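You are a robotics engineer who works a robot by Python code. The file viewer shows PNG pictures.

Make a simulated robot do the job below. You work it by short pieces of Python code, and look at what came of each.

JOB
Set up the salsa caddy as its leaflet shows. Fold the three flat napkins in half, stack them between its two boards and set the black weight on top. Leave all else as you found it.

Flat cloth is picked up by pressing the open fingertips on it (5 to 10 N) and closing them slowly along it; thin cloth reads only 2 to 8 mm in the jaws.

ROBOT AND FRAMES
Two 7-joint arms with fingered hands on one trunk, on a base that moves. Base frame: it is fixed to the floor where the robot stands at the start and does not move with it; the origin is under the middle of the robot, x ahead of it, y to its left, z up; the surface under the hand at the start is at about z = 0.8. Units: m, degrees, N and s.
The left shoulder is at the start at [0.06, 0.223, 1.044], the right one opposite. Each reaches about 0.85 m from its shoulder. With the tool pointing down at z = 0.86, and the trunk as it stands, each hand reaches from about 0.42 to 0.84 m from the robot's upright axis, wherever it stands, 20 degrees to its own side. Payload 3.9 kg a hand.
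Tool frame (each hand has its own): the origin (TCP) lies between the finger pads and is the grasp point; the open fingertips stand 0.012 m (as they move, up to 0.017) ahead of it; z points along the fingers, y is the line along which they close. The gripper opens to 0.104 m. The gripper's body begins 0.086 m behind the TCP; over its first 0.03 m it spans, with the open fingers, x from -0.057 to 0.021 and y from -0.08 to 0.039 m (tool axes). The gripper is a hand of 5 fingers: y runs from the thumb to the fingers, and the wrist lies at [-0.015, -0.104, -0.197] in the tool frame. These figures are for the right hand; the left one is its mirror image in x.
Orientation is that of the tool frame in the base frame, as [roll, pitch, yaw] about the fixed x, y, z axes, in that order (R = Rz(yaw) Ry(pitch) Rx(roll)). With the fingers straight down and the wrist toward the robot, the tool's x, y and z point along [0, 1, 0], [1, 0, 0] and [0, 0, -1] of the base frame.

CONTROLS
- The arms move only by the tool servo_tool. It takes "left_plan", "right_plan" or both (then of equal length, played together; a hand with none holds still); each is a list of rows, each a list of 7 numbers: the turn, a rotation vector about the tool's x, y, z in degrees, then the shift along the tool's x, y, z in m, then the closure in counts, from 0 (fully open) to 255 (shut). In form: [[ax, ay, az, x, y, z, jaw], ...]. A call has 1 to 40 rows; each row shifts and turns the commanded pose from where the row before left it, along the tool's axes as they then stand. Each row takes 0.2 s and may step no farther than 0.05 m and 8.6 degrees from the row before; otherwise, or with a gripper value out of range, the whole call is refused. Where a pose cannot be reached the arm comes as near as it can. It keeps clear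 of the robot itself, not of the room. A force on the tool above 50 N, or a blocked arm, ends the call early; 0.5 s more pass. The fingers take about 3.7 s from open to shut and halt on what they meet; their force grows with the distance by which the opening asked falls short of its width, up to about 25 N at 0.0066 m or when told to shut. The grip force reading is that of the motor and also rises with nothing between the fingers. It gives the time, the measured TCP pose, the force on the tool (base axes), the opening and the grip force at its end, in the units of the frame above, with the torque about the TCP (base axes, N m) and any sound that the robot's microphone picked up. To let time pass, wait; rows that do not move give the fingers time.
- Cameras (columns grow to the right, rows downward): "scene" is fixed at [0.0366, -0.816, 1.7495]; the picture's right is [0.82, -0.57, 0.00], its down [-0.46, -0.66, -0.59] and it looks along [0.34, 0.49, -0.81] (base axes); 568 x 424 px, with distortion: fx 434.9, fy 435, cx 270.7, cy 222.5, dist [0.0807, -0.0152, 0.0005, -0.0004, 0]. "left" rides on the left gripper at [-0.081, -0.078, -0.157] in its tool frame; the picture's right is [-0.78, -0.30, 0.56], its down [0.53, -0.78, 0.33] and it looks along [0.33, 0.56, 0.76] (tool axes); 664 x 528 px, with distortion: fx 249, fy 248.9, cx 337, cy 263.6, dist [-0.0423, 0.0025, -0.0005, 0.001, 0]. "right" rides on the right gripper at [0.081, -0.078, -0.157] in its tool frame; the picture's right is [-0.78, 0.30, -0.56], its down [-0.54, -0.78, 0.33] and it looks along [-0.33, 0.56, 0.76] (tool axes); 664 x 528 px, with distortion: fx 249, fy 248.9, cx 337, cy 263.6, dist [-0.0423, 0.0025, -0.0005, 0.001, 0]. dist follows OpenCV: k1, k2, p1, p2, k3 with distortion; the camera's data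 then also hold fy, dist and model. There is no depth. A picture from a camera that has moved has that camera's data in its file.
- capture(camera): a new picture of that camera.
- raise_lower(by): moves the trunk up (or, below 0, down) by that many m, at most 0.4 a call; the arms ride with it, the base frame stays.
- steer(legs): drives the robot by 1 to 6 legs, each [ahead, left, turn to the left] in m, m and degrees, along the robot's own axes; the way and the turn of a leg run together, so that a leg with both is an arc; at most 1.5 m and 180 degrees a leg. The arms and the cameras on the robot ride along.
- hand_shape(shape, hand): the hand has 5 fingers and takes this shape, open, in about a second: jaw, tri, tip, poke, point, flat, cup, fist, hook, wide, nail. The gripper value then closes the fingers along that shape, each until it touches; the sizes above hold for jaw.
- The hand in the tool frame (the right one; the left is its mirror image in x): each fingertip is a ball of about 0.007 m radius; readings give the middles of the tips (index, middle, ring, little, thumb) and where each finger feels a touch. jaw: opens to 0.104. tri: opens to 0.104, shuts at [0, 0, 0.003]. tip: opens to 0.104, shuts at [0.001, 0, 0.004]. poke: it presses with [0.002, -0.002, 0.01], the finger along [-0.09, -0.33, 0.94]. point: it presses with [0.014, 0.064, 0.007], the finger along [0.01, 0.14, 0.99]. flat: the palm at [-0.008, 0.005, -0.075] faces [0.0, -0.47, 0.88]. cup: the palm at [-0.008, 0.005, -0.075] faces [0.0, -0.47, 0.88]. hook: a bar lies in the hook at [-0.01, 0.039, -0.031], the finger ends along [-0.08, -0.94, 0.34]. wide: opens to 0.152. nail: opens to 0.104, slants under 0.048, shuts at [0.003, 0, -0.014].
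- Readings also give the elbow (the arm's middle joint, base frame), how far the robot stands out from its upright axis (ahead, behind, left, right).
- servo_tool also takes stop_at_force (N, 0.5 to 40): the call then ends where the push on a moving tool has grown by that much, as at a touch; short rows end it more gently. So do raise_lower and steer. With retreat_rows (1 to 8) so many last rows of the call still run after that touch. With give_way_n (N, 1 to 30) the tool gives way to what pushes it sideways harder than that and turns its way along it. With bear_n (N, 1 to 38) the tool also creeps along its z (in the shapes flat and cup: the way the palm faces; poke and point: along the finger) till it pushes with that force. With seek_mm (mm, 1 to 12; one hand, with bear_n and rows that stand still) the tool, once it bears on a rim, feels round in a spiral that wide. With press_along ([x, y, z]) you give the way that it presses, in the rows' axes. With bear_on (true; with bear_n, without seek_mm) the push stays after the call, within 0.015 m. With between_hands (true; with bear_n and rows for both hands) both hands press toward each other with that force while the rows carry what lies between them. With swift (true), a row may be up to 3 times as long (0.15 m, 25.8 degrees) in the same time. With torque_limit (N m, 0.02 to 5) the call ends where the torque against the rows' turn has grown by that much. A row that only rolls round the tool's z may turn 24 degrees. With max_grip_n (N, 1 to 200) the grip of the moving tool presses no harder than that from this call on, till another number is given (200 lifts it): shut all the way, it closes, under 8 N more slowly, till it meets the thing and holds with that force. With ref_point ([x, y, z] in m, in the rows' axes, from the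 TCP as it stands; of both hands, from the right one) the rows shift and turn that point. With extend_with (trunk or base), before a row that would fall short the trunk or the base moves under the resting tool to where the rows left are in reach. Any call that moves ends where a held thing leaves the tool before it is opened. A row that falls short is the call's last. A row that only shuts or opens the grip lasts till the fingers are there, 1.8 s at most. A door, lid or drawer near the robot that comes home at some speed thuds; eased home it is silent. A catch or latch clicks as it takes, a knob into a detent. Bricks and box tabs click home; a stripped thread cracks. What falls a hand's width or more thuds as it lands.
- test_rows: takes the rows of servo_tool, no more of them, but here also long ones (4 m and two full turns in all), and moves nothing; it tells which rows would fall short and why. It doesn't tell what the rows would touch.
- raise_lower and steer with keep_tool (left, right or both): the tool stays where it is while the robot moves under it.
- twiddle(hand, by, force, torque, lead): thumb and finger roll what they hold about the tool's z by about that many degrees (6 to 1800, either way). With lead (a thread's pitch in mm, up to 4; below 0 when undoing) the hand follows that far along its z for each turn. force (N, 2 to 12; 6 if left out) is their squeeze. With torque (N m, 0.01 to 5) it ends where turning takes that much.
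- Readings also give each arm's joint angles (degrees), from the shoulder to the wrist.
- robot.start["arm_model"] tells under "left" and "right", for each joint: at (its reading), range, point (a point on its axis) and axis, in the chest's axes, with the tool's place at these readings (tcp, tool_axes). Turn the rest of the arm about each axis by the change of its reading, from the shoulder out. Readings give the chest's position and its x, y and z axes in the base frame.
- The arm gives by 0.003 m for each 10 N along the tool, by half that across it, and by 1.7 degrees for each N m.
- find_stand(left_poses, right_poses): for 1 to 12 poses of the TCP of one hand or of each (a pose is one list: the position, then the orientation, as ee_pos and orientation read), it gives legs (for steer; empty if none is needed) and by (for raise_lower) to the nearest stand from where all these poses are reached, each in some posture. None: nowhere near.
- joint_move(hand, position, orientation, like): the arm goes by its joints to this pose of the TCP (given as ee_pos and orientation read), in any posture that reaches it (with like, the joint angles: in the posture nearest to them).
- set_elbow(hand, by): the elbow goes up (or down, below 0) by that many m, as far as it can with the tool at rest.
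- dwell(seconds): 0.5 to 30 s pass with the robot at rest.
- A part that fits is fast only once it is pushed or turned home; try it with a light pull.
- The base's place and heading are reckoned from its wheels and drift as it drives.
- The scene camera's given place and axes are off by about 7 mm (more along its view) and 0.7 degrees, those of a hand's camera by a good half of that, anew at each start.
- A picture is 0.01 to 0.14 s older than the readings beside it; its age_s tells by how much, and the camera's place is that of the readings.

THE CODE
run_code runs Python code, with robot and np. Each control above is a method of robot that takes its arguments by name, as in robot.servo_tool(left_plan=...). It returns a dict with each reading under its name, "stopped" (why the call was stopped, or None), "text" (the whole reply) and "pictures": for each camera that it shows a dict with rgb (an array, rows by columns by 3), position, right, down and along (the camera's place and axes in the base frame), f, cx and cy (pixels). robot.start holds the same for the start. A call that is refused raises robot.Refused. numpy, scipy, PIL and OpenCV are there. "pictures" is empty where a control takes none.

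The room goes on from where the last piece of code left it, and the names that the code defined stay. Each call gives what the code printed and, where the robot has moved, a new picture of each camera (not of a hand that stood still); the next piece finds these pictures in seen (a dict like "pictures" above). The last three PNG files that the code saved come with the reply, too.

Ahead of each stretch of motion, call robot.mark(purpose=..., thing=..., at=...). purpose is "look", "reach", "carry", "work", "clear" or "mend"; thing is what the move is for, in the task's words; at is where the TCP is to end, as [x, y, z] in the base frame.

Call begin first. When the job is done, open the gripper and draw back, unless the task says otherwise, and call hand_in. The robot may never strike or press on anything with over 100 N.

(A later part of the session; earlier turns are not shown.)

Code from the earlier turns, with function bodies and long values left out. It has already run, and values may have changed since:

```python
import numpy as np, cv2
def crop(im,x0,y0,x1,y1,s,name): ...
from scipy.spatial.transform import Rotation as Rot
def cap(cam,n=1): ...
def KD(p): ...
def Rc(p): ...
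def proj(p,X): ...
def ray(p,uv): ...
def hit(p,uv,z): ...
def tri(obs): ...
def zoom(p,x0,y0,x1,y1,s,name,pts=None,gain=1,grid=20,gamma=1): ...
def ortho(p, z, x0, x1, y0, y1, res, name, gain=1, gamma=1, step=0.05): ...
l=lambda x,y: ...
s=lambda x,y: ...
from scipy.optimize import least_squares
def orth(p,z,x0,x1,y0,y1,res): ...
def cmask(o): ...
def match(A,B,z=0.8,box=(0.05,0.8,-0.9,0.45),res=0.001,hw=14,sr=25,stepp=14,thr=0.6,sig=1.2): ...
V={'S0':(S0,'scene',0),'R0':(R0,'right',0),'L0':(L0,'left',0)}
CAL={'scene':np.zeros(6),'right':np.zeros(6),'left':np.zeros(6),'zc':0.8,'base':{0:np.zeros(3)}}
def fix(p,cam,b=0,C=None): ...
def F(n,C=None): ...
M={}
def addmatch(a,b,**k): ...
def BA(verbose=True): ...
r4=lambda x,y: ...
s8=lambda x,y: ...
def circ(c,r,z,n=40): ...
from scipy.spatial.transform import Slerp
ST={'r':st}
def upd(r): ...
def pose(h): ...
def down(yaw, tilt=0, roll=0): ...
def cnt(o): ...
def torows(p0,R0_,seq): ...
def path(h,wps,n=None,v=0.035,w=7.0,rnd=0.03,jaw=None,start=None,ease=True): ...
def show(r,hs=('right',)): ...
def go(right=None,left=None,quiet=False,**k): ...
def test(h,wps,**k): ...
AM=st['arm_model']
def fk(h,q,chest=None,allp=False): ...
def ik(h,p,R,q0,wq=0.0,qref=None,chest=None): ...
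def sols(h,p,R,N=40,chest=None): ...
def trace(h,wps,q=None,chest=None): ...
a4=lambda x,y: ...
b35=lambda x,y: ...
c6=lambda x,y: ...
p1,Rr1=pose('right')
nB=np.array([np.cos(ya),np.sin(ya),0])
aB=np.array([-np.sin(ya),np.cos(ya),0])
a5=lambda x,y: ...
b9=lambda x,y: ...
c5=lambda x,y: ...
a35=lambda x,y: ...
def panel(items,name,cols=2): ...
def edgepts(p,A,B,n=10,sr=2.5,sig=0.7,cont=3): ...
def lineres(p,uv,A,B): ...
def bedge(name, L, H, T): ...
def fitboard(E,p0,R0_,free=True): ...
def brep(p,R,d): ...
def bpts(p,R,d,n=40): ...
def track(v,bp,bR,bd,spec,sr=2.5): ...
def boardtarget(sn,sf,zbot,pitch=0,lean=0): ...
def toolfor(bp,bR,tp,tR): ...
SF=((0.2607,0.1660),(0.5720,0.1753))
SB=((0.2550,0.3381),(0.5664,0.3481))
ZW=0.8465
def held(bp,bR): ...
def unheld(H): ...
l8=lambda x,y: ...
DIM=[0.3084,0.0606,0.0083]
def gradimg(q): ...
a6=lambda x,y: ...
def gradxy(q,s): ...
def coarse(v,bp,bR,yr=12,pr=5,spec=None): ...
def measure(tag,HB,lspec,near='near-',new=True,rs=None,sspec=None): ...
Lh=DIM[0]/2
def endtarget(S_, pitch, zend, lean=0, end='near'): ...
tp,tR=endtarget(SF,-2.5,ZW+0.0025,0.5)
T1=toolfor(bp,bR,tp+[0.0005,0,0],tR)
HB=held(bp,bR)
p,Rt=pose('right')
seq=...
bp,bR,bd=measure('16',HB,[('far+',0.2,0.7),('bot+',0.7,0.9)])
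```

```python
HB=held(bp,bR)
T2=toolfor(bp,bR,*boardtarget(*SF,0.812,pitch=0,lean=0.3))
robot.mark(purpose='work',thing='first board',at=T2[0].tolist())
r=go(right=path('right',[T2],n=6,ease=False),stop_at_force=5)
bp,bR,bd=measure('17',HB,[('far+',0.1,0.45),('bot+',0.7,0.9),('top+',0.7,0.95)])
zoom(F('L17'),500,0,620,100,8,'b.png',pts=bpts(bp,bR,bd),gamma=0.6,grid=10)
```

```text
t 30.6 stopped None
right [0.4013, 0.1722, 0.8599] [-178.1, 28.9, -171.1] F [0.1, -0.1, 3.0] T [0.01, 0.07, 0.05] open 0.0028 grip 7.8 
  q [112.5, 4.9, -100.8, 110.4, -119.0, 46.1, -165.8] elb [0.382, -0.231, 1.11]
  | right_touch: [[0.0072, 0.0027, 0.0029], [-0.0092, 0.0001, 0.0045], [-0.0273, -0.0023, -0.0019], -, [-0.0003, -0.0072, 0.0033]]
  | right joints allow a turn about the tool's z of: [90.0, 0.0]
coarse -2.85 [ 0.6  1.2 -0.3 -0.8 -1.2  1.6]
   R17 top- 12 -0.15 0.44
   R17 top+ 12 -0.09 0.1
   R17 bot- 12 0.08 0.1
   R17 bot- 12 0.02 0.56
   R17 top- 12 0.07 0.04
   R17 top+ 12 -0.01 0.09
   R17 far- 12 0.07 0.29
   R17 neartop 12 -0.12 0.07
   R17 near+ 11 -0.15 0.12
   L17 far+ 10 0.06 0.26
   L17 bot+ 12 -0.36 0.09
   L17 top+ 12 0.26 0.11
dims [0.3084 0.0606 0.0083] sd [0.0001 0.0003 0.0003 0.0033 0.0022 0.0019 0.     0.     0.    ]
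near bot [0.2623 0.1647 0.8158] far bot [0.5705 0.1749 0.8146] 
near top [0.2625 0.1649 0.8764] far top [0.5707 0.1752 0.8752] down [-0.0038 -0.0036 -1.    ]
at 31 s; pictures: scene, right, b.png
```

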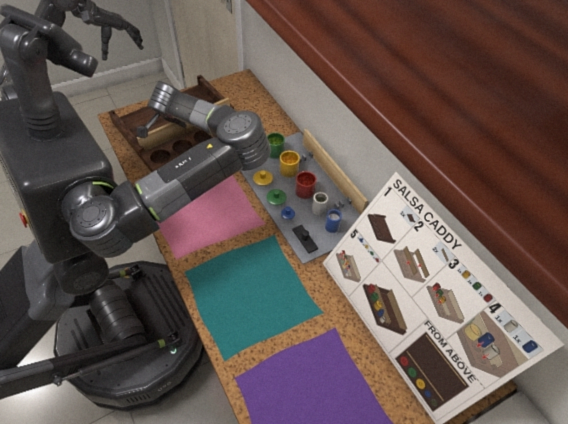

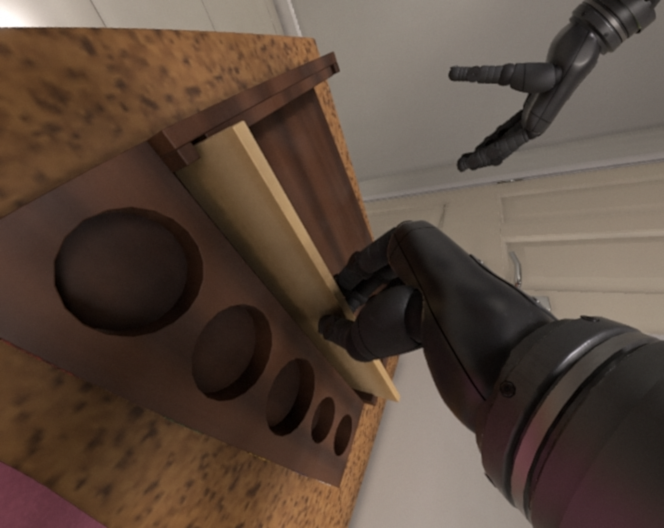

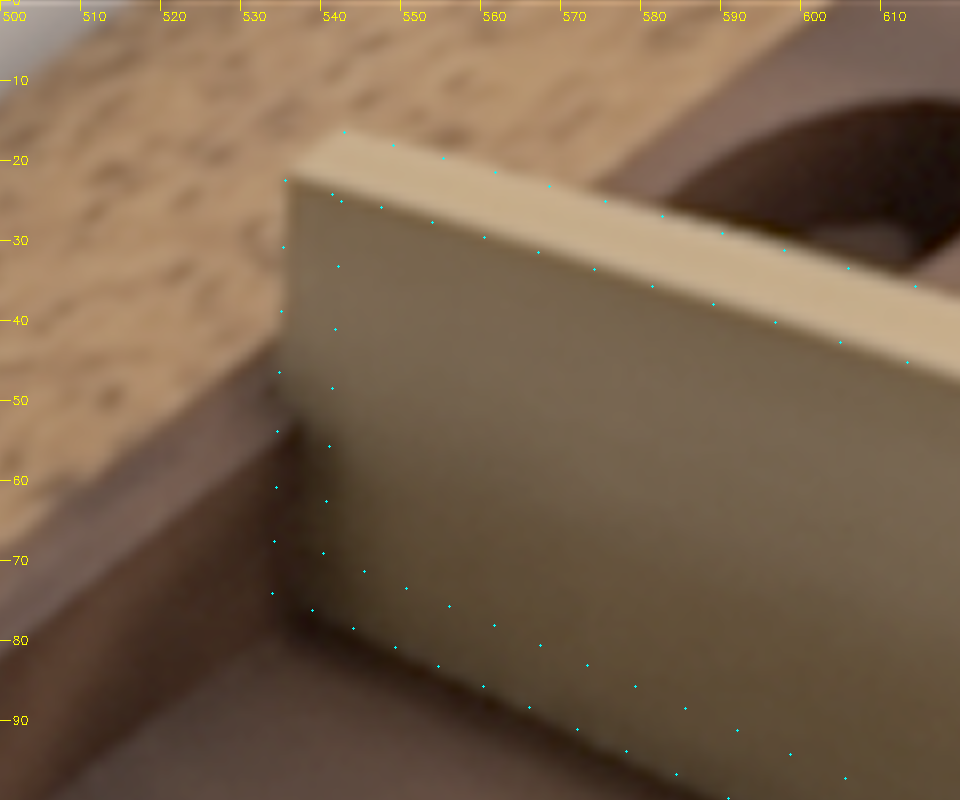

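```python
q=F('R3'); print('bb R3',hit(q,[a35(384,96),a35(410,76),a35(755,608),a35(775,600)],0.872))
print('wall',hit(q,[a35(85,0),a35(255,195)],0.8023),hit(F('R1'),[a4(75,18),a4(318,278)],0.8023))
print('bb S4',hit(F('S4'),[s8(468,75),s8(484,65),s8(965,655),s8(980,645)],0.872))
def toolplane(v,uv,pT,RT,x):
    q=F(v); d=RT.inv().apply(ray(q,uv)); o=RT.inv().apply(q['position']-pT); t=(x-o[0])/d[:,0]; return o+d*t[:,None]
out=[c6(783,355),c6(818,412),c6(840,468),c6(830,530),c6(800,568)]
for x in(-0.04,-0.027,-0.011): print(toolplane('S1',out,p1,Rr1,x))
print('index from R1',toolplane('R1',[a4(1075,620),a4(1000,650),a4(970,680),a4(920,738),a4(893,775),a4(865,825)],p1,Rr1,0.006))
zoom(F('S4'),280,115,380,230,9,'a.png',gamma=0.8,grid=10)
```

```text
bb R3 [[ 0.6843 -0.066   0.872 ]
 [ 0.6922 -0.0669  0.872 ]
 [ 0.6709 -0.1804  0.872 ]
 [ 0.6778 -0.1871  0.872 ]]
wall [[ 0.7192 -0.0282  0.8023]
 [ 0.7149 -0.069   0.8023]] [[ 0.7238 -0.004   0.8023]
 [ 0.717  -0.0685  0.8023]]
bb S4 [[ 0.683  -0.067   0.872 ]
 [ 0.6912 -0.0661  0.872 ]
 [ 0.6509 -0.3755  0.872 ]
 [ 0.6577 -0.3751  0.872 ]]
[[-0.04    0.0266 -0.0975]
 [-0.04    0.0389 -0.0678]
 [-0.04    0.0455 -0.0397]
 [-0.04    0.0366 -0.0142]
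 [-0.04    0.0196 -0.0029]]
[[-0.027   0.0336 -0.0915]
 [-0.027   0.046  -0.0613]
 [-0.027   0.0528 -0.0329]
 [-0.027   0.0437 -0.007 ]
 [-0.027   0.0265  0.0044]]
[[-0.011   0.0422 -0.0841]
 [-0.011   0.0548 -0.0534]
 [-0.011   0.0617 -0.0245]
 [-0.011   0.0525  0.0018]
 [-0.011   0.035   0.0135]]
index from R1 [[ 0.006   0.0547 -0.0425]
 [ 0.006   0.0606 -0.0168]
 [ 0.006   0.0563 -0.0079]
 [ 0.006   0.0458  0.0063]
 [ 0.006   0.0378  0.0131]
 [ 0.006   0.0255  0.0177]]
at 31 s; pictures: a.png
```

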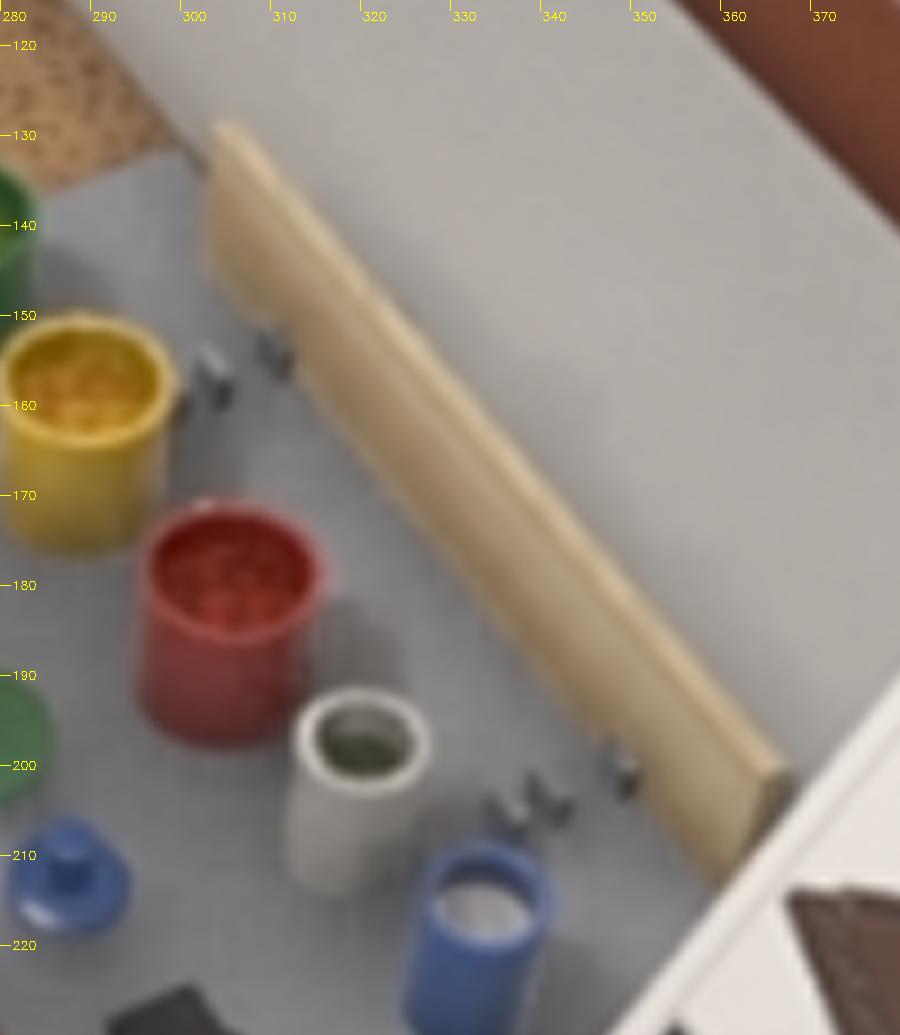

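```python
p,Rt=pose('right')
for tl in(0,6,12,18,24):
    for ro in(-18,-26):
        w=[(p+[0,0,0.06],Rt),((0.655,-0.208,0.92),down(-6.2,24,ro)),((0.668,-0.208,0.855),down(-6.2,24,ro)),((0.63,-0.2,0.95),down(-6.2,24,ro)),((0.45,0.1,0.96),down(60,tl,ro)),((0.40,0.342,0.905),down(96,tl,ro)),((0.40,0.342,0.86),down(96,tl,ro))]
        rows=torows(p,Rt,[(np.array(a,float),b,255) for a,b in w]); print(tl,ro,robot.test_rows(right_plan=rows)['text'].split('\n')[0][:210])
```

```text
0 -18 right hand would fall short: row 6, 7 (row 6: joint 7 at its end (1 is at the shoulder); short by 0.051 m and 7.0 degrees; no clear posture reaches the last pose from here; it does with the base 0.071 m ahead a
0 -26 right hand would fall short: row 6, 7 (row 6: the arm would meet the robot's body; short by 0.018 m and 3.0 degrees; another posture of the arm reaches the last pose; with extend_with the robot looks for a plac
6 -18 right hand would fall short: row 6, 7 (row 6: joint 7 at its end (1 is at the shoulder); short by 0.021 m and 3.0 degrees; another posture of the arm reaches the last pose; with extend_with the robot looks for 
6 -26 every row is in reach
12 -18 right hand would fall short: row 6 (row 6: joint 7 at its end (1 is at the shoulder); short by 0.005 m and 1.0 degrees; another posture of the arm reaches the last pose; with extend_with the robot looks for a p
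12 -26 every row is in reach
18 -18 every row is in reach
18 -26 every row is in reach
24 -18 every row is in reach
24 -26 every row is in reach
at 31 s; pictures: scene
```

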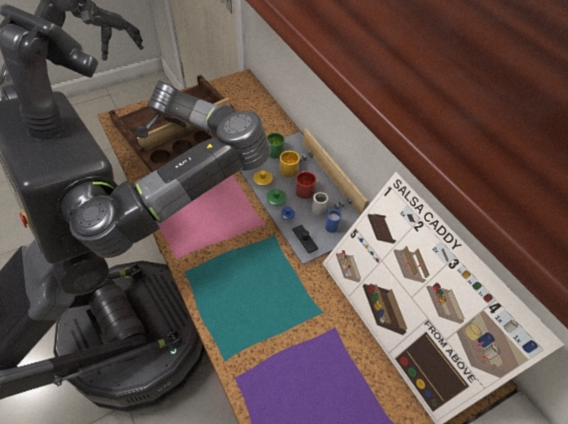

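```python
def down2(yaw,tilt,roll): return down(yaw,0,roll)*Rot.from_rotvec([-np.radians(tilt),0,0])
for ro in(-20,-26):
    for tl in(6,12,18,23):
        w=[(p+[0,0,0.06],Rt),((0.655,-0.208,0.92),down2(-6.2,23,ro)),((0.668,-0.208,0.855),down2(-6.2,23,ro)),((0.63,-0.2,0.95),down2(-6.2,23,ro)),((0.45,0.1,0.96),down2(60,tl,ro)),((0.40,0.342,0.905),down2(95,tl,ro)),((0.40,0.342,0.86),down2(95,tl,ro))]
        rows=torows(p,Rt,[(np.array(a,float),b,255) for a,b in w]); print(tl,ro,robot.test_rows(right_plan=rows)['text'].split('\n')[0][:160])
trace('right',w)
```

```text
6 -20 right hand would fall short: row 6, 7 (row 6: joint 7 at its end (1 is at the shoulder); short by 0.025 m and 4.0 degrees; another posture of the arm reaches th
12 -20 right hand would fall short: row 6 (row 6: joint 7 at its end (1 is at the shoulder); short by 0.015 m and 2.0 degrees; another posture of the arm reaches the l
18 -20 right hand would fall short: row 6 (row 6: joint 7 at its end (1 is at the shoulder); short by 0.005 m and 1.0 degrees; another posture of the arm reaches the l
23 -20 every row is in reach
6 -26 every row is in reach
12 -26 every row is in reach
18 -26 every row is in reach
23 -26 every row is in reach
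[0.401 0.172 0.92 ] [ 121.    5.  -98.  109. -106.   45. -170.] err 0.0 elb [ 0.37 -0.23  1.16]
[ 0.655 -0.208  0.92 ] [ 111.   36. -103.  100. -146.   80. -115.] err 0.0 elb [ 0.33 -0.4   1.09]
[ 0.668 -0.208  0.855] [ 106.   34. -107.   96. -152.   76. -110.] err 0.0 elb [ 0.34 -0.39  1.06]
[ 0.63 -0.2   0.95] [ 116.   36. -103.  105. -142.   84. -115.] err 0.0 elb [ 0.33 -0.4   1.12]
[0.45 0.1  0.96] [ 114.   22.  -93.  124. -140.   57. -131.] err 0.0 elb [ 0.36 -0.33  1.12]
[0.4   0.342 0.905] [ 119.  -15. -110.   84. -126.   11. -146.] err 0.0 elb [ 0.36 -0.12  1.14]
[0.4   0.342 0.86 ] [ 111.  -15. -110.   83. -137.   13. -143.] err 0.0 elb [ 0.37 -0.12  1.1 ]
at 31 s; pictures: scene
```

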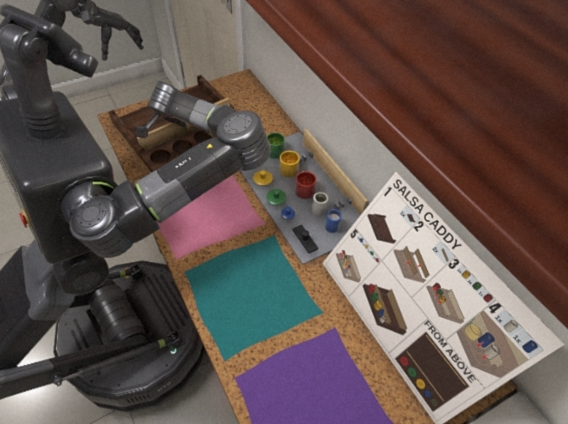

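```python
bbc=np.array([0.6712,-0.2209,0.872]); RB2=down2(-6.25,25,-26)
G2=bbc+aB*0.012+nB*(-0.005)+[0,0,-0.019]
p,Rt=pose('right'); j=cnt(0.021)
robot.mark(purpose='clear',thing='first board',at=(p+[0,0,0.05]).tolist())
r=go(right=[[0,0,0,0,0,0,j]],quiet=True)
pre=G2+nB*(-0.008)+[0,0,0.045]
robot.mark(purpose='reach',thing='second board',at=pre.tolist())
rows=path('right',[(p+[0,0,0.055],Rt),((0.58,-0.12,0.93),down2(15,20,-26)),(pre,RB2)],v=0.034,w=7,rnd=0.025)
print(len(rows)); r=go(right=rows); print(r['right_fingertips'],G2)
V['R20']=(cap('right',4),'right',0); V['S20']=(cap('scene',8),'scene',0)
zoom(F('S20'),270,100,380,230,8,'a.png',gamma=0.8,grid=10)
```

```text
20
t 36.5 stopped None
right [0.6593, -0.2074, 0.8996] [154.8, 26.1, 83.8] F [0.6, 0.2, 0.3] T [-0.01, 0.08, -0.03] open 0.0201 grip 0.1 
  q [108.1, 36.4, -103.7, 100.9, -151.8, 79.1, -112.8] elb [0.333, -0.402, 1.078]
  | right joints allow a turn about the tool's z of: [150.0, -50.0]
[[0.007, 0.016, 0.0041], [-0.0114, 0.018, 0.0044], [-0.0283, 0.019, -0.0003], [-0.0419, 0.0198, -0.0118], [-0.0007, -0.0185, 0.0026]] [ 0.6675 -0.2084  0.853 ]
at 36 s; pictures: scene, right, a.png
```

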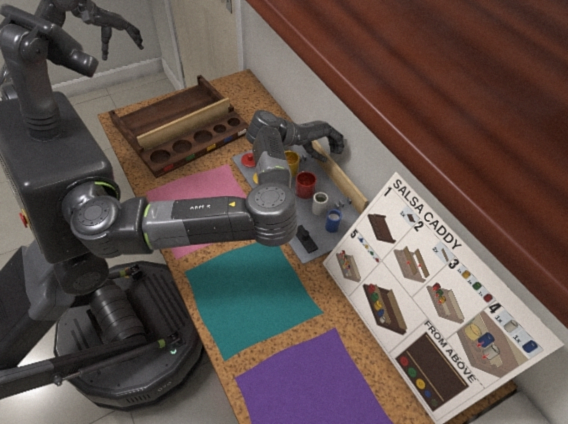

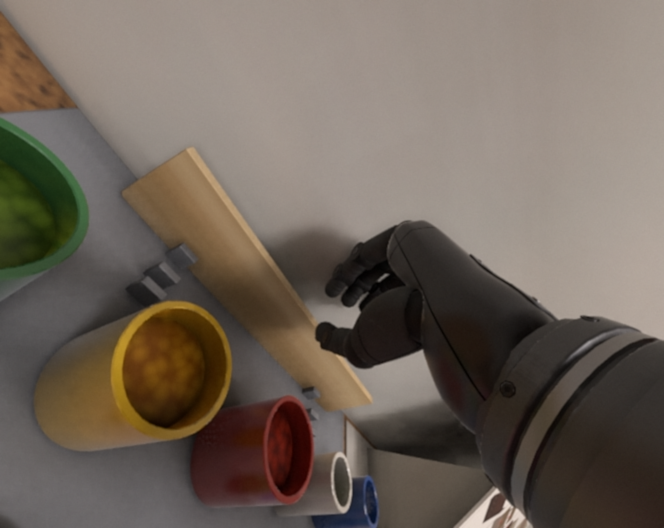

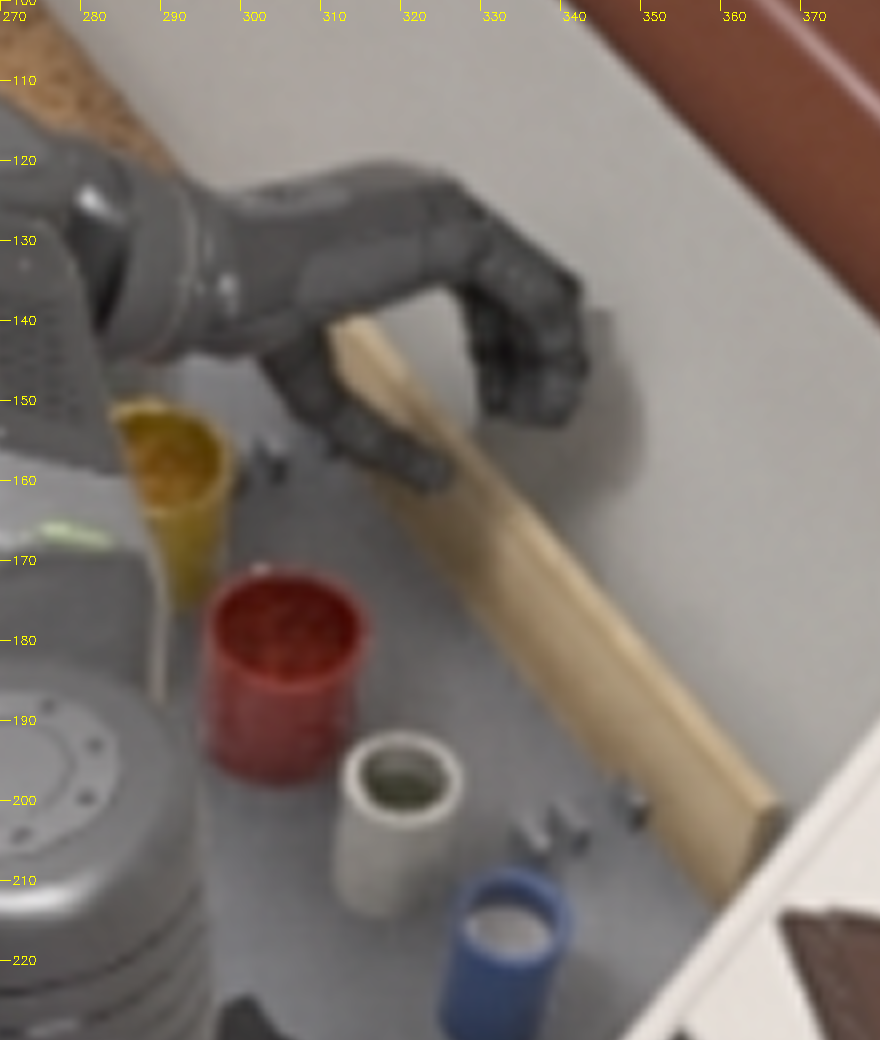

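```python
G2=bbc+aB*0.012+nB*(-0.004)+[0,0,-0.019]
robot.mark(purpose='reach',thing='second board',at=G2.tolist())
r=go(right=path('right',[(G2+[0,0,0.031],RB2),(G2,RB2)],v=0.008,rnd=0.004),stop_at_force=3); print(r['right_fingertips'],G2)
V['R21']=(cap('right',4),'right',0)
zoom(F('R21'),130,80,440,430,3,'a.png',gamma=0.8)
```

```text
t 39.1 stopped None
right [0.6679, -0.2089, 0.8534] [154.7, 26.1, 83.3] F [0.7, 0.1, 0.3] T [0.01, 0.11, -0.02] open 0.0201 grip 0.0 
  q [103.3, 34.9, -105.8, 97.6, -156.7, 76.8, -109.2] elb [0.34, -0.395, 1.055]
  | right joints allow a turn about the tool's z of: [140.0, -50.0]
[[0.007, 0.016, 0.0041], [-0.0114, 0.018, 0.0044], [-0.0283, 0.019, -0.0003], [-0.0419, 0.0198, -0.0118], [-0.0007, -0.0185, 0.0026]] [ 0.6685 -0.2085  0.853 ]
at 39 s; pictures: scene, right, a.png
```

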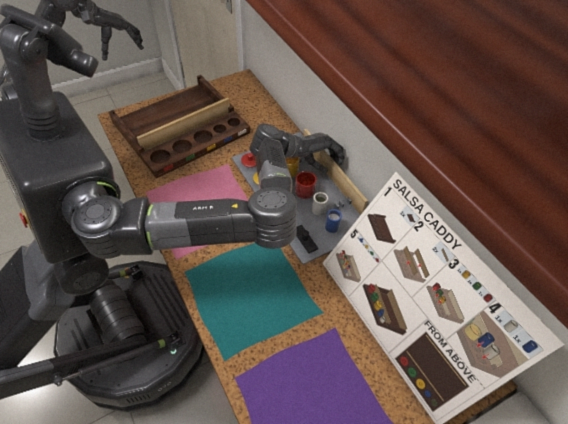

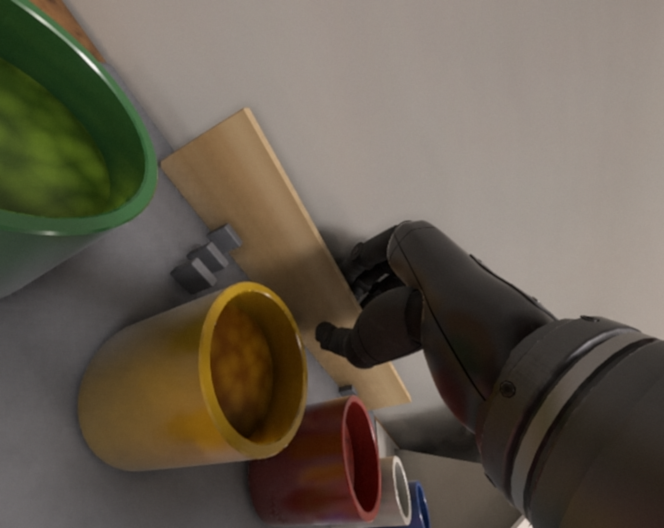

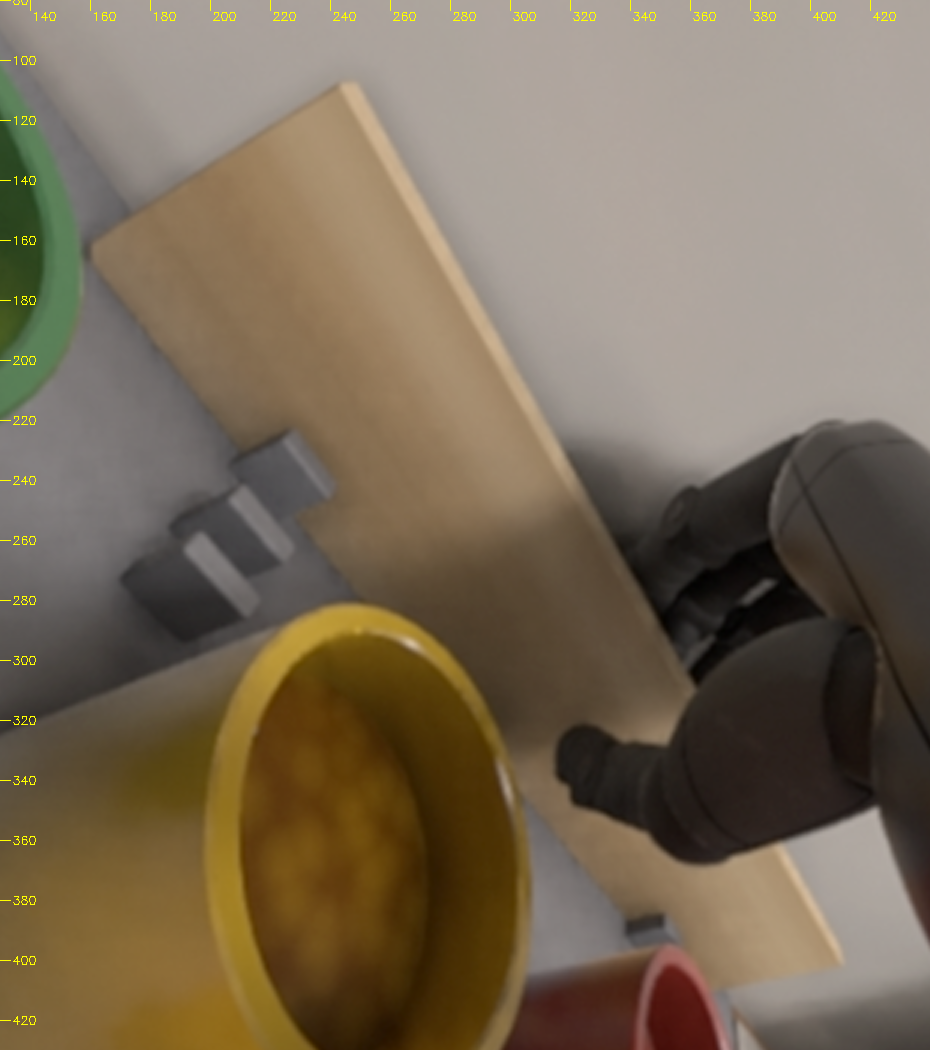

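```python
p,Rt=pose('right')
rows=torows(p,Rt,[(p+nB*0.001,Rt,255),(p+nB*0.0025,Rt,255)])+[[0,0,0,0,0,0,255]]*2
r=go(right=rows,max_grip_n=8); print(r['right_fingertips'])
V['R22']=(cap('right',4),'right',0)
zoom(F('R22'),130,80,440,430,3,'a.png',gamma=0.8)
```

```text
t 40.9 stopped None
right [0.6699, -0.2091, 0.853] [154.9, 26.1, 83.5] F [-1.2, -0.2, 0.2] T [0.02, 0.17, 0.01] open 0.0037 grip 8.3 
  q [103.3, 34.7, -105.7, 97.0, -156.3, 76.4, -109.5] elb [0.34, -0.394, 1.055]
  | right_touch: [[0.0059, 0.0047, 0.0015], [-0.0097, 0.004, 0.0018], [-0.0267, 0.004, -0.0004], -, [0.0, -0.0055, 0.0055]]
  | right joints allow a turn about the tool's z of: [130.0, -50.0]
[[0.0056, 0.0089, 0.0038], [-0.0108, 0.0092, 0.004], [-0.0276, 0.0092, 0.0009], [-0.0426, 0.0059, -0.0122], [-0.0007, -0.0113, 0.0031]]
at 41 s; pictures: scene, right, a.png
```

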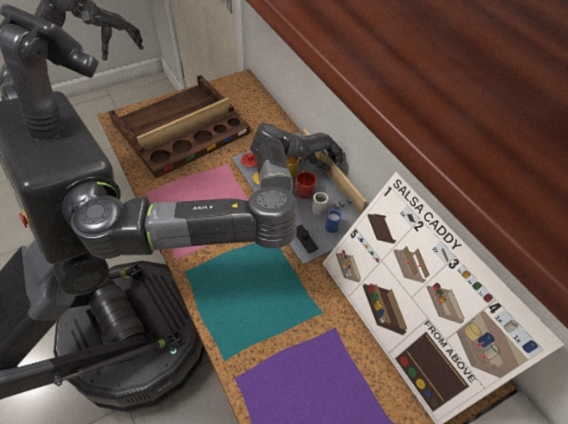

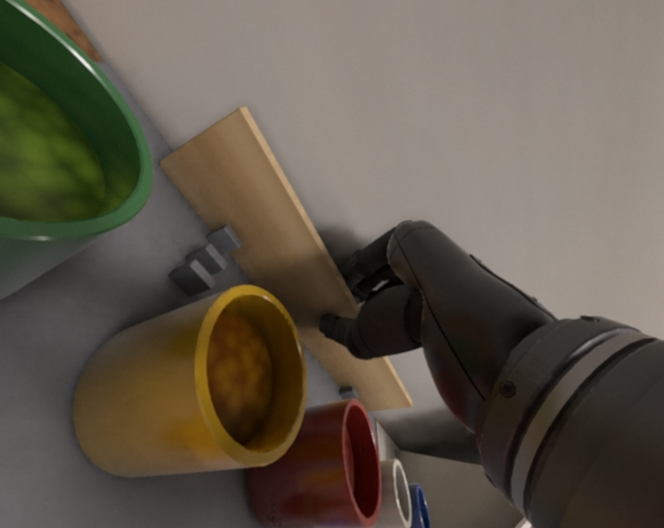

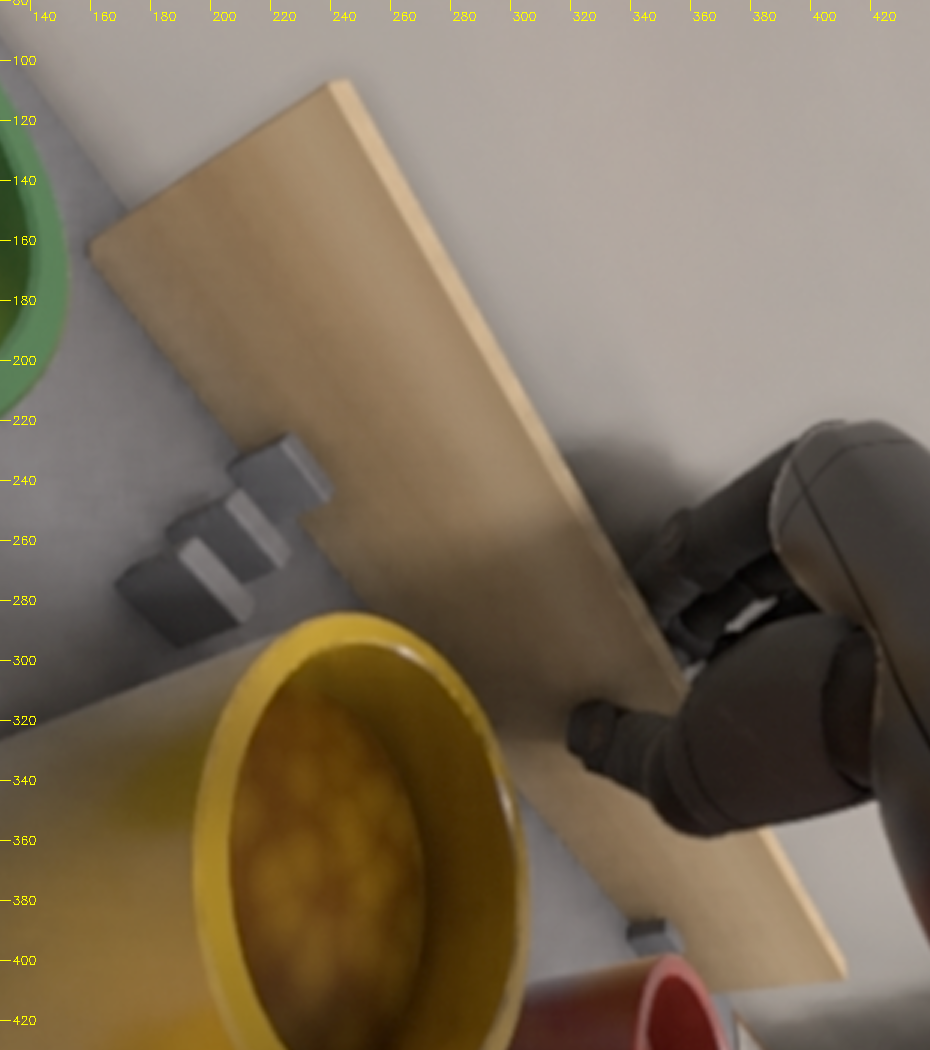

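```python
p,Rt=pose('right')
HB=held(bbc+nB*0.0,down(-6.25,3,0))
up=p-nB*0.035+[0,0,0.095]
robot.mark(purpose='carry',thing='second board',at=up.tolist())
r=go(right=path('right',[(p-nB*0.003+[0,0,0.028],Rt),(up,down2(-6.25,18,-26))],v=0.016,rnd=0.008)); print(r['right_fingertips'])
V['R23']=(cap('right',4),'right',0)
zoom(F('R23'),130,80,440,430,3,'a.png',gamma=0.8)
```

```text
t 43.2 stopped None
right [0.636, -0.2051, 0.9484] [162.4, 25.9, 83.9] F [0.6, 0.3, -1.0] T [-0.01, 0.06, -0.04] open 0.0022 grip 8.1 
  q [114.1, 35.6, -99.1, 100.5, -137.7, 85.9, -119.7] elb [0.331, -0.398, 1.108]
  | right_touch: [[0.007, 0.0049, 0.0033], [-0.0097, 0.0012, 0.0032], [-0.0261, 0.0015, -0.0015], -, [0.0004, -0.0048, 0.0038]]
  | right joints allow a turn about the tool's z of: [130.0, -40.0]
[[0.0056, 0.0102, 0.0043], [-0.0113, 0.0084, 0.0038], [-0.027, 0.0068, 0.0001], [-0.0426, 0.0059, -0.0122], [0.0002, -0.0093, 0.0023]]
at 43 s; pictures: scene, right, a.png
```

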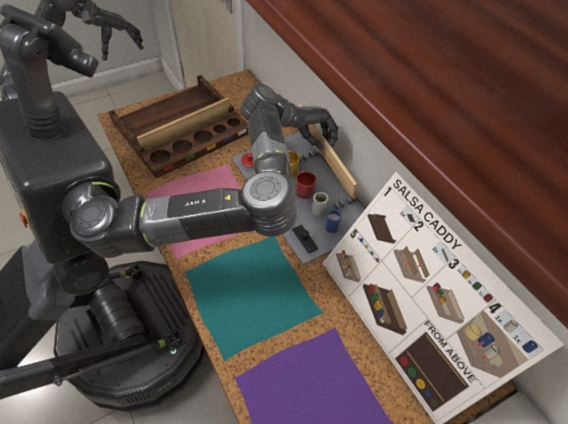

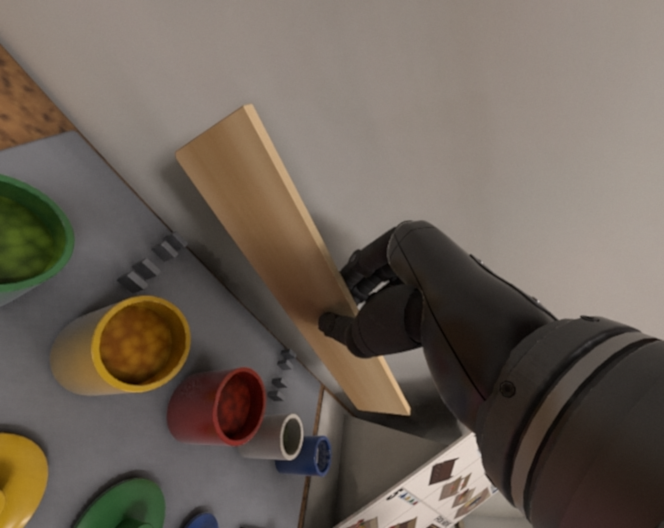

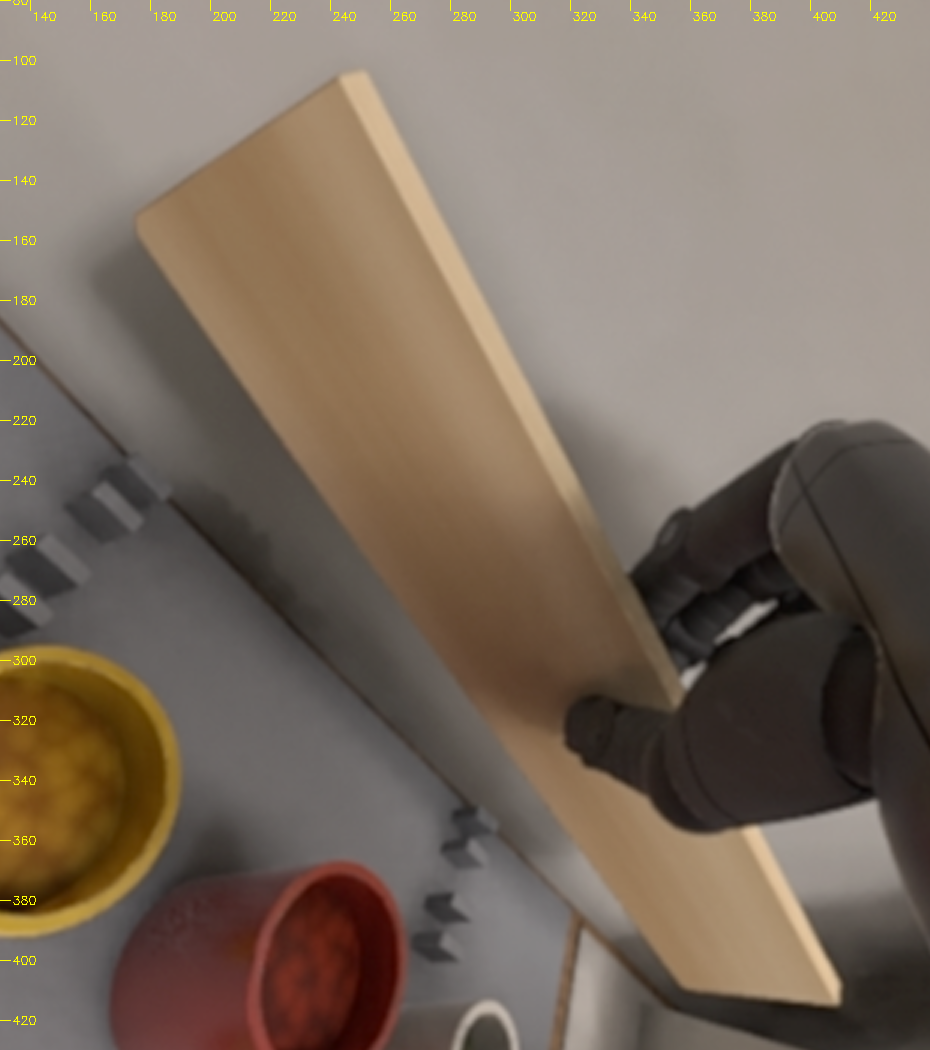

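```python
a3=lambda x,y:(130+x/3,80+y/3); R23=V['R23'][0]
E=[('R23','top-',edgepts(R23,a3(350,98),a3(640,650),sr=1.8)),('R23','top+',edgepts(R23,a3(380,95),a3(620,555),sr=1.8)),('R23','bot-',edgepts(R23,a3(160,262),a3(400,590))),('R23','bot-',edgepts(R23,a3(520,765),a3(670,972))),('R23','near-',edgepts(R23,a3(155,203),a3(320,90))),('R23','far-',edgepts(R23,a3(700,990),a3(825,1003))),('R23','top+',edgepts(R23,a3(770,850),a3(835,975),sr=1.5))]
bp,bR,bd=fitboard(E,*unheld(HB),free=False); brep(bp,bR,bd)
RSPEC2=[('top-',0.03,0.4),('top+',0.03,0.36),('bot-',0.05,0.45),('bot-',0.55,0.9),('top-',0.78,0.95),('top+',0.8,0.95),('far-',0.1,0.7)]
HB=held(bp,bR); print(HB[0],HB[1].as_rotvec(degrees=True))
tp,tR=endtarget(SB,-2.0,ZW+0.012,0.5); T=toolfor(bp,bR,tp,tR); print(T[0],T[1].as_euler('xyz',degrees=True))
p,Rt=pose('right')
sl=Slerp([0,1],Rot.concatenate([Rt,T[1]]))
w=[((0.56,-0.08,0.96),sl(0.25)),((0.44,0.2,0.96),sl(0.8)),(T[0]+[0.003,-0.025,0.02],sl(0.98)),T]
rows=path('right',w,v=0.028,w=5.5,rnd=0.02); print(len(rows)); print(robot.test_rows(right_plan=rows+path('right',[(T[0]-[0,0,0.05],T[1])],start=T,n=2))['text'])
trace('right',w)
```

```text
R23 top- 10 0.1 0.16
   R23 top+ 10 -0.04 0.07
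   R23 bot- 10 -0.03 0.12
   R23 bot- 10 0.09 0.12
   R23 near- 10 -0.0 0.09
   R23 far- 10 0.02 0.04
   R23 top+ 10 -0.1 0.12
dims [0.3084 0.0606 0.0083] sd [0.0006 0.0001 0.0003 0.0016 0.0065 0.003  0.     0.     0.    ]
near bot [ 0.6698 -0.0637  0.9095] far bot [ 0.6106 -0.3663  0.9042] 
near top [ 0.6611 -0.0631  0.9695] far top [ 0.6019 -0.3657  0.9642] down [ 0.1432 -0.0107 -0.9896]
[-0.0168  0.0004 -0.0128] [10.3052 25.1318 10.7914]
[0.3996 0.3423 0.9053] [ 171.378    27.9299 -169.2008]
27
right hand would fall short: row 25, 26, 27 (row 25: joint 7 at its end (1 is at the shoulder); short by 0.016 m and 1.0 degrees; another posture of the arm reaches the last pose; with extend_with the robot looks for a place from which the rows are in reach)
right fingertips at the last pose, as now bent (base frame): [[0.394, 0.351, 0.849], [0.409, 0.352, 0.857], [0.421, 0.352, 0.868], [0.43, 0.351, 0.886], [0.403, 0.332, 0.85]]
[ 0.56 -0.08  0.96] [ 119.   30.  -99.  116. -133.   80. -122.] err 0.0 elb [ 0.34 -0.37  1.14]
[0.44 0.2  0.96] [ 122.    3.  -97.  104. -118.   46. -151.] err 0.0 elb [ 0.37 -0.22  1.17]
[0.403 0.317 0.925] [ 132.  -18. -111.   84.  -91.   18. -172.] err 1.3 elb [ 0.32 -0.11  1.2 ]
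[0.4   0.342 0.905] [ 131.  -23. -114.   79.  -90.   15. -172.] err 4.7 elb [ 0.32 -0.08  1.19]
at 43 s; pictures: scene
```

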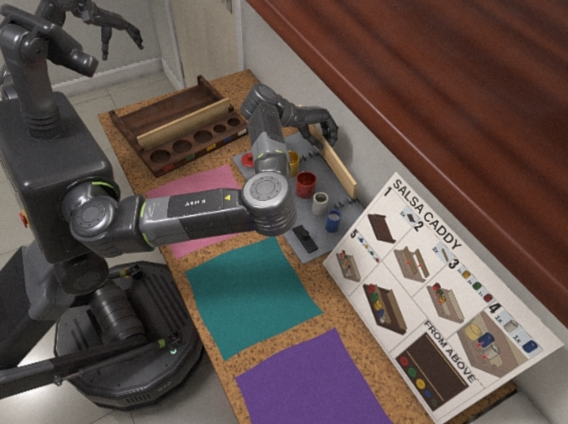

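```python
def chest_for(dx=0,dy=0,dth=0,dz=0):
    cp=np.array(ST['r']['chest position']); cA=np.array(ST['r']['chest axes']).T; Rz=Rot.from_euler('z',dth,degrees=True).as_matrix()
    b=np.r_[ST['r']['robot x, y, heading'][:2],0]; return b+Rz@(cp-b)+[dx,dy,dz],Rz@cA
def bestq(h,p,R,q0,chest=None):
    rg=np.array(AM[h]['range']); Rm=R.as_matrix()
    def f(q):
        P_,Rt=fk(h,q,chest); m=np.minimum(q-rg[:,0],rg[:,1]-q)
        return np.r_[(P_-p)*1000,np.degrees(Rot.from_matrix(Rt@Rm.T).as_rotvec())*3,0.3*np.exp(-m/10)]
    o=least_squares(f,np.clip(q0,rg[:,0]+1,rg[:,1]-1),bounds=(rg[:,0],rg[:,1]),max_nfev=150); q=o.x
    return q,np.linalg.norm(o.fun[:6]),np.minimum(q-rg[:,0],rg[:,1]-q).min()
q0=np.array([120,-10,-105,85,-110,25,-160.])
for kw in [{},dict(dz=0.05),dict(dz=0.1),dict(dy=0.05),dict(dy=0.1),dict(dy=0.15),dict(dth=8),dict(dth=8,dy=0.06),dict(dy=0.1,dz=0.06)]:
    q,e,m=bestq('right',*T,q0,chest_for(**kw)); print(kw,np.round(q),round(e,1),round(m))
print(robot.find_stand(right_poses=[[*T[0],*T[1].as_euler('xyz',degrees=True)]])['text'])
```

```text
{} [ 131.  -23. -114.   79.  -90.   15. -172.] 4.7 0
{'dz': 0.05} [ 121.  -23. -114.   78. -101.   18. -170.] 0.0 0
{'dz': 0.1} [ 110.  -23. -114.   76. -115.   20. -166.] 0.0 0
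{'dy': 0.05} [ 136.  -16. -118.   90.  -93.   10. -167.] 0.0 5
{'dy': 0.1} [ 137.   -9. -119.  100. -112.    9. -150.] 0.0 14
{'dy': 0.15} [ 137.   -0. -120.  108. -123.   10. -143.] 0.0 23
{'dth': 8} [ 131.  -15. -116.   85.  -98.   17. -163.] 0.0 8
{'dth': 8, 'dy': 0.06} [ 133.   -5. -117.   99. -114.   17. -149.] 0.0 18
{'dy': 0.1, 'dz': 0.06} [ 121.   -7. -116.   99. -128.   19. -148.] 0.0 16
legs: [[0.0, 0.075, 0.0]]
by: 0.0
at 43 s; pictures: scene
```

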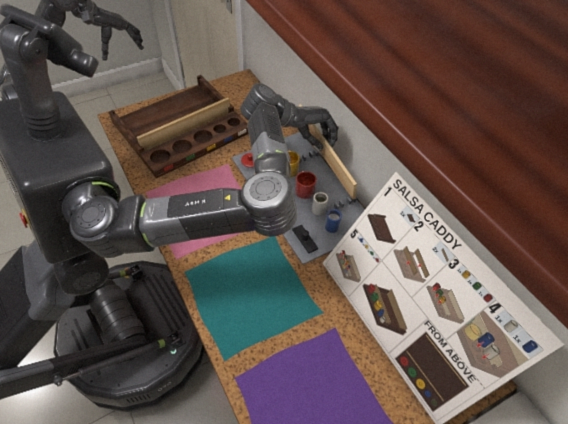

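```python
tp,tR=endtarget(SB,-2.0,ZW+0.016,0.5); T=toolfor(bp,bR,tp,tR)
robot.mark(purpose='carry',thing='second board',at=T[0].tolist())
r=upd(robot.steer(legs=[[0,0.12,0]])); show(r); print(r['robot x, y, heading'],r['chest position'])
CAL['base'][1]=np.zeros(3); BS=1
p,Rt=pose('right'); sl=Slerp([0,1],Rot.concatenate([Rt,T[1]]))
w=[((0.56,0.03,0.955),sl(0.25)),((0.44,0.23,0.955),sl(0.8)),(T[0]+[0.003,-0.025,0.02],sl(0.98)),T]
rows=path('right',w,v=0.028,w=5.5,rnd=0.02); print(len(rows)); tx=robot.test_rows(right_plan=rows+path('right',[(T[0]-[0,0,0.055],T[1])],start=T,n=2))['text'].split('\n')[0]; print(tx)
if tx.startswith('every'): r=go(right=rows); print(r['right_fingertips'])
```

```text
t 44.9 stopped None
right [0.6363, -0.0835, 0.9487] [162.4, 26.0, 84.0] F [0.7, 0.5, -0.9] T [-0.03, 0.07, -0.05] open 0.0015 grip 8.2 
  q [114.1, 35.5, -99.1, 100.5, -137.8, 85.9, -119.7] elb [0.331, -0.277, 1.108]
  | right_touch: [[0.0068, 0.0046, 0.003], [-0.0097, 0.0031, 0.0041], [-0.0278, 0.0005, -0.0012], -, [0.0003, -0.005, 0.0037]]
[0.0019, 0.1194, -0.0] [0.0224, 0.1222, 1.0506]
25
every row is in reach
t 50.4 stopped None
right [0.399, 0.3412, 0.9095] [171.2, 27.7, -169.2] F [0.1, -0.4, -0.8] T [0.03, 0.03, 0.01] open 0.0025 grip 8.5 
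  q [118.9, 2.9, -101.4, 104.2, -108.0, 30.2, -172.7] elb [0.373, -0.1, 1.145]
  | right_touch: [[0.0078, 0.004, 0.0031], [-0.0097, 0.0024, 0.0035], [-0.0261, 0.0011, -0.0013], -, [-0.0003, -0.0046, 0.0043]]
  | right joints allow a turn about the tool's z of: [120.0, 0.0]
[[0.0055, 0.0094, 0.0035], [-0.0111, 0.008, 0.0037], [-0.0267, 0.0061, 0.0], [-0.0426, 0.0059, -0.0122], [0.0002, -0.0093, 0.0023]]
at 50 s; pictures: scene, right, left
```

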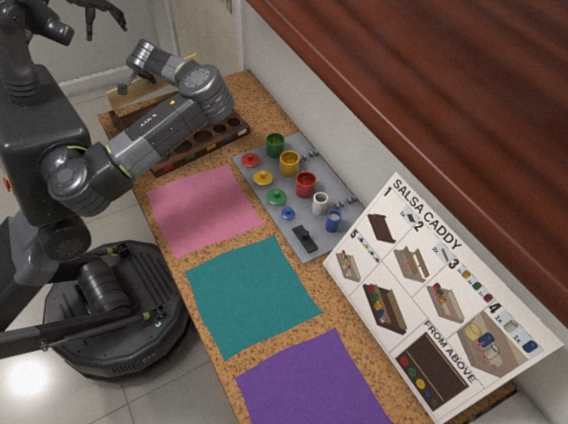

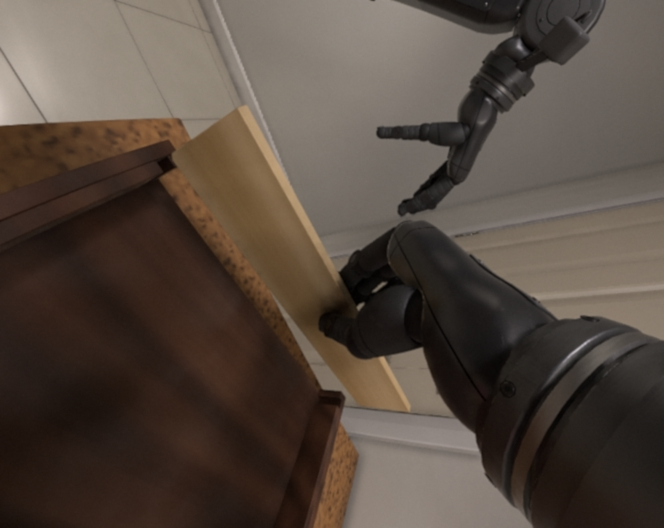

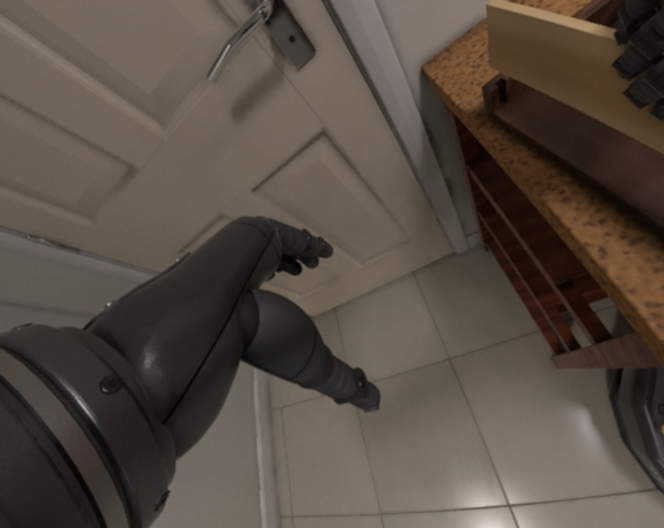

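```python
def rawpose(h):
    r=ST['r']; return np.array(r[h+'_ee_pos'],float),Rot.from_euler('xyz',r[h+'_orientation'],degrees=True)
def pose(h):
    p,R=rawpose(h); e=CAL['base'].get(BS,np.zeros(3)); Rz=Rot.from_rotvec([0,0,e[2]]); return Rz.apply(p)+[e[0],e[1],0],Rz*R
def view(tag,cam,n=4): V[tag]=(cap(cam,n),cam,BS); return V[tag][0]
view('R24','right',6);view('L24','left',6);view('S24','scene',12)
addmatch('R24','L0',sr=10,hw=8,stepp=6); addmatch('L24','L0',sr=10,hw=8,stepp=6); addmatch('L24','R0',sr=10,hw=10,stepp=8); addmatch('R24','R4',sr=10,hw=8,stepp=6)
def fitbase(b):
    keys=[k for k in M if V[k[0]][2]==b or V[k[1]][2]==b]
    def f(x,rep=False):
        C=dict(CAL); C['base']=dict(CAL['base']); C['base'][b]=x; r=[x/[0.03,0.03,0.05]]
        for a,c in keys:
            ua,ub=M[(a,c)]; d=(hit(F(a,C),ua,C['zc'])-hit(F(c,C),ub,C['zc']))[:,:2]
            if rep: print(a,c,len(d),'med',np.median(d,0)*1e3,'mad',np.median(abs(d),0)*1e3)
            r.append((d/0.0005*min(1,(12/len(d))**.5)).ravel())
        return np.concatenate(r)
    o=least_squares(f,CAL['base'][b],loss='cauchy',f_scale=1.5,x_scale=0.003); CAL['base'][b]=o.x; f(o.x,True); print('base',b,o.x,np.sqrt(np.diag(np.linalg.inv(o.jac.T@o.jac))))
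fitbase(1)
print('leg',hit(F('L24'),[(553,357),(559,367),(486,250),(606,372),(612,410),(635,465),(660,492)],0.0))
panel([('R24',ZW,(0.24,0.28,0.315,0.365),0.0001),('L0',ZW,(0.24,0.28,0.315,0.365),0.0001),('R24',ZW,(0.55,0.59,0.32,0.37),0.0001),('L24',ZW,(0.55,0.59,0.32,0.37),0.0001),('R0',ZW,(0.55,0.59,0.32,0.37),0.0001),('L0',ZW,(0.55,0.59,0.32,0.37),0.0001)],'a.png',cols=2)
zoom(F('L24'),440,100,664,520,3,'b.png',gamma=0.55)
```

```text
R24 L0 254 [-0.0001  0.0003  0.    ]
L24 L0 310 [ 0.     -0.0002  0.    ]
L24 R0 120 [-0.0001 -0.0004  0.    ]
R24 R4 62 [-0.0003  0.0011  0.    ]
R24 L0 254 med [-0.1119 -0.3027] mad [0.1787 0.3503]
L24 L0 310 med [-0.1055  0.163 ] mad [0.174 0.198]
L24 R0 120 med [-0.0159  0.2455] mad [0.1073 0.281 ]
R24 R4 62 med [ 0.2956 -0.3167] mad [0.4425 0.7153]
base 1 [-0.0008  0.0015 -0.0023] [0.0002 0.0003 0.0005]
leg [[ 0.2841  0.3841  0.    ]
 [ 0.2521  0.3876  0.    ]
 [ 0.7183  0.3396  0.    ]
 [ 0.1948  0.29    0.    ]
 [ 0.1041  0.3411  0.    ]
 [-0.0259  0.3783  0.    ]
 [-0.0911  0.3676  0.    ]]
at 50 s; pictures: a.png, b.png
```

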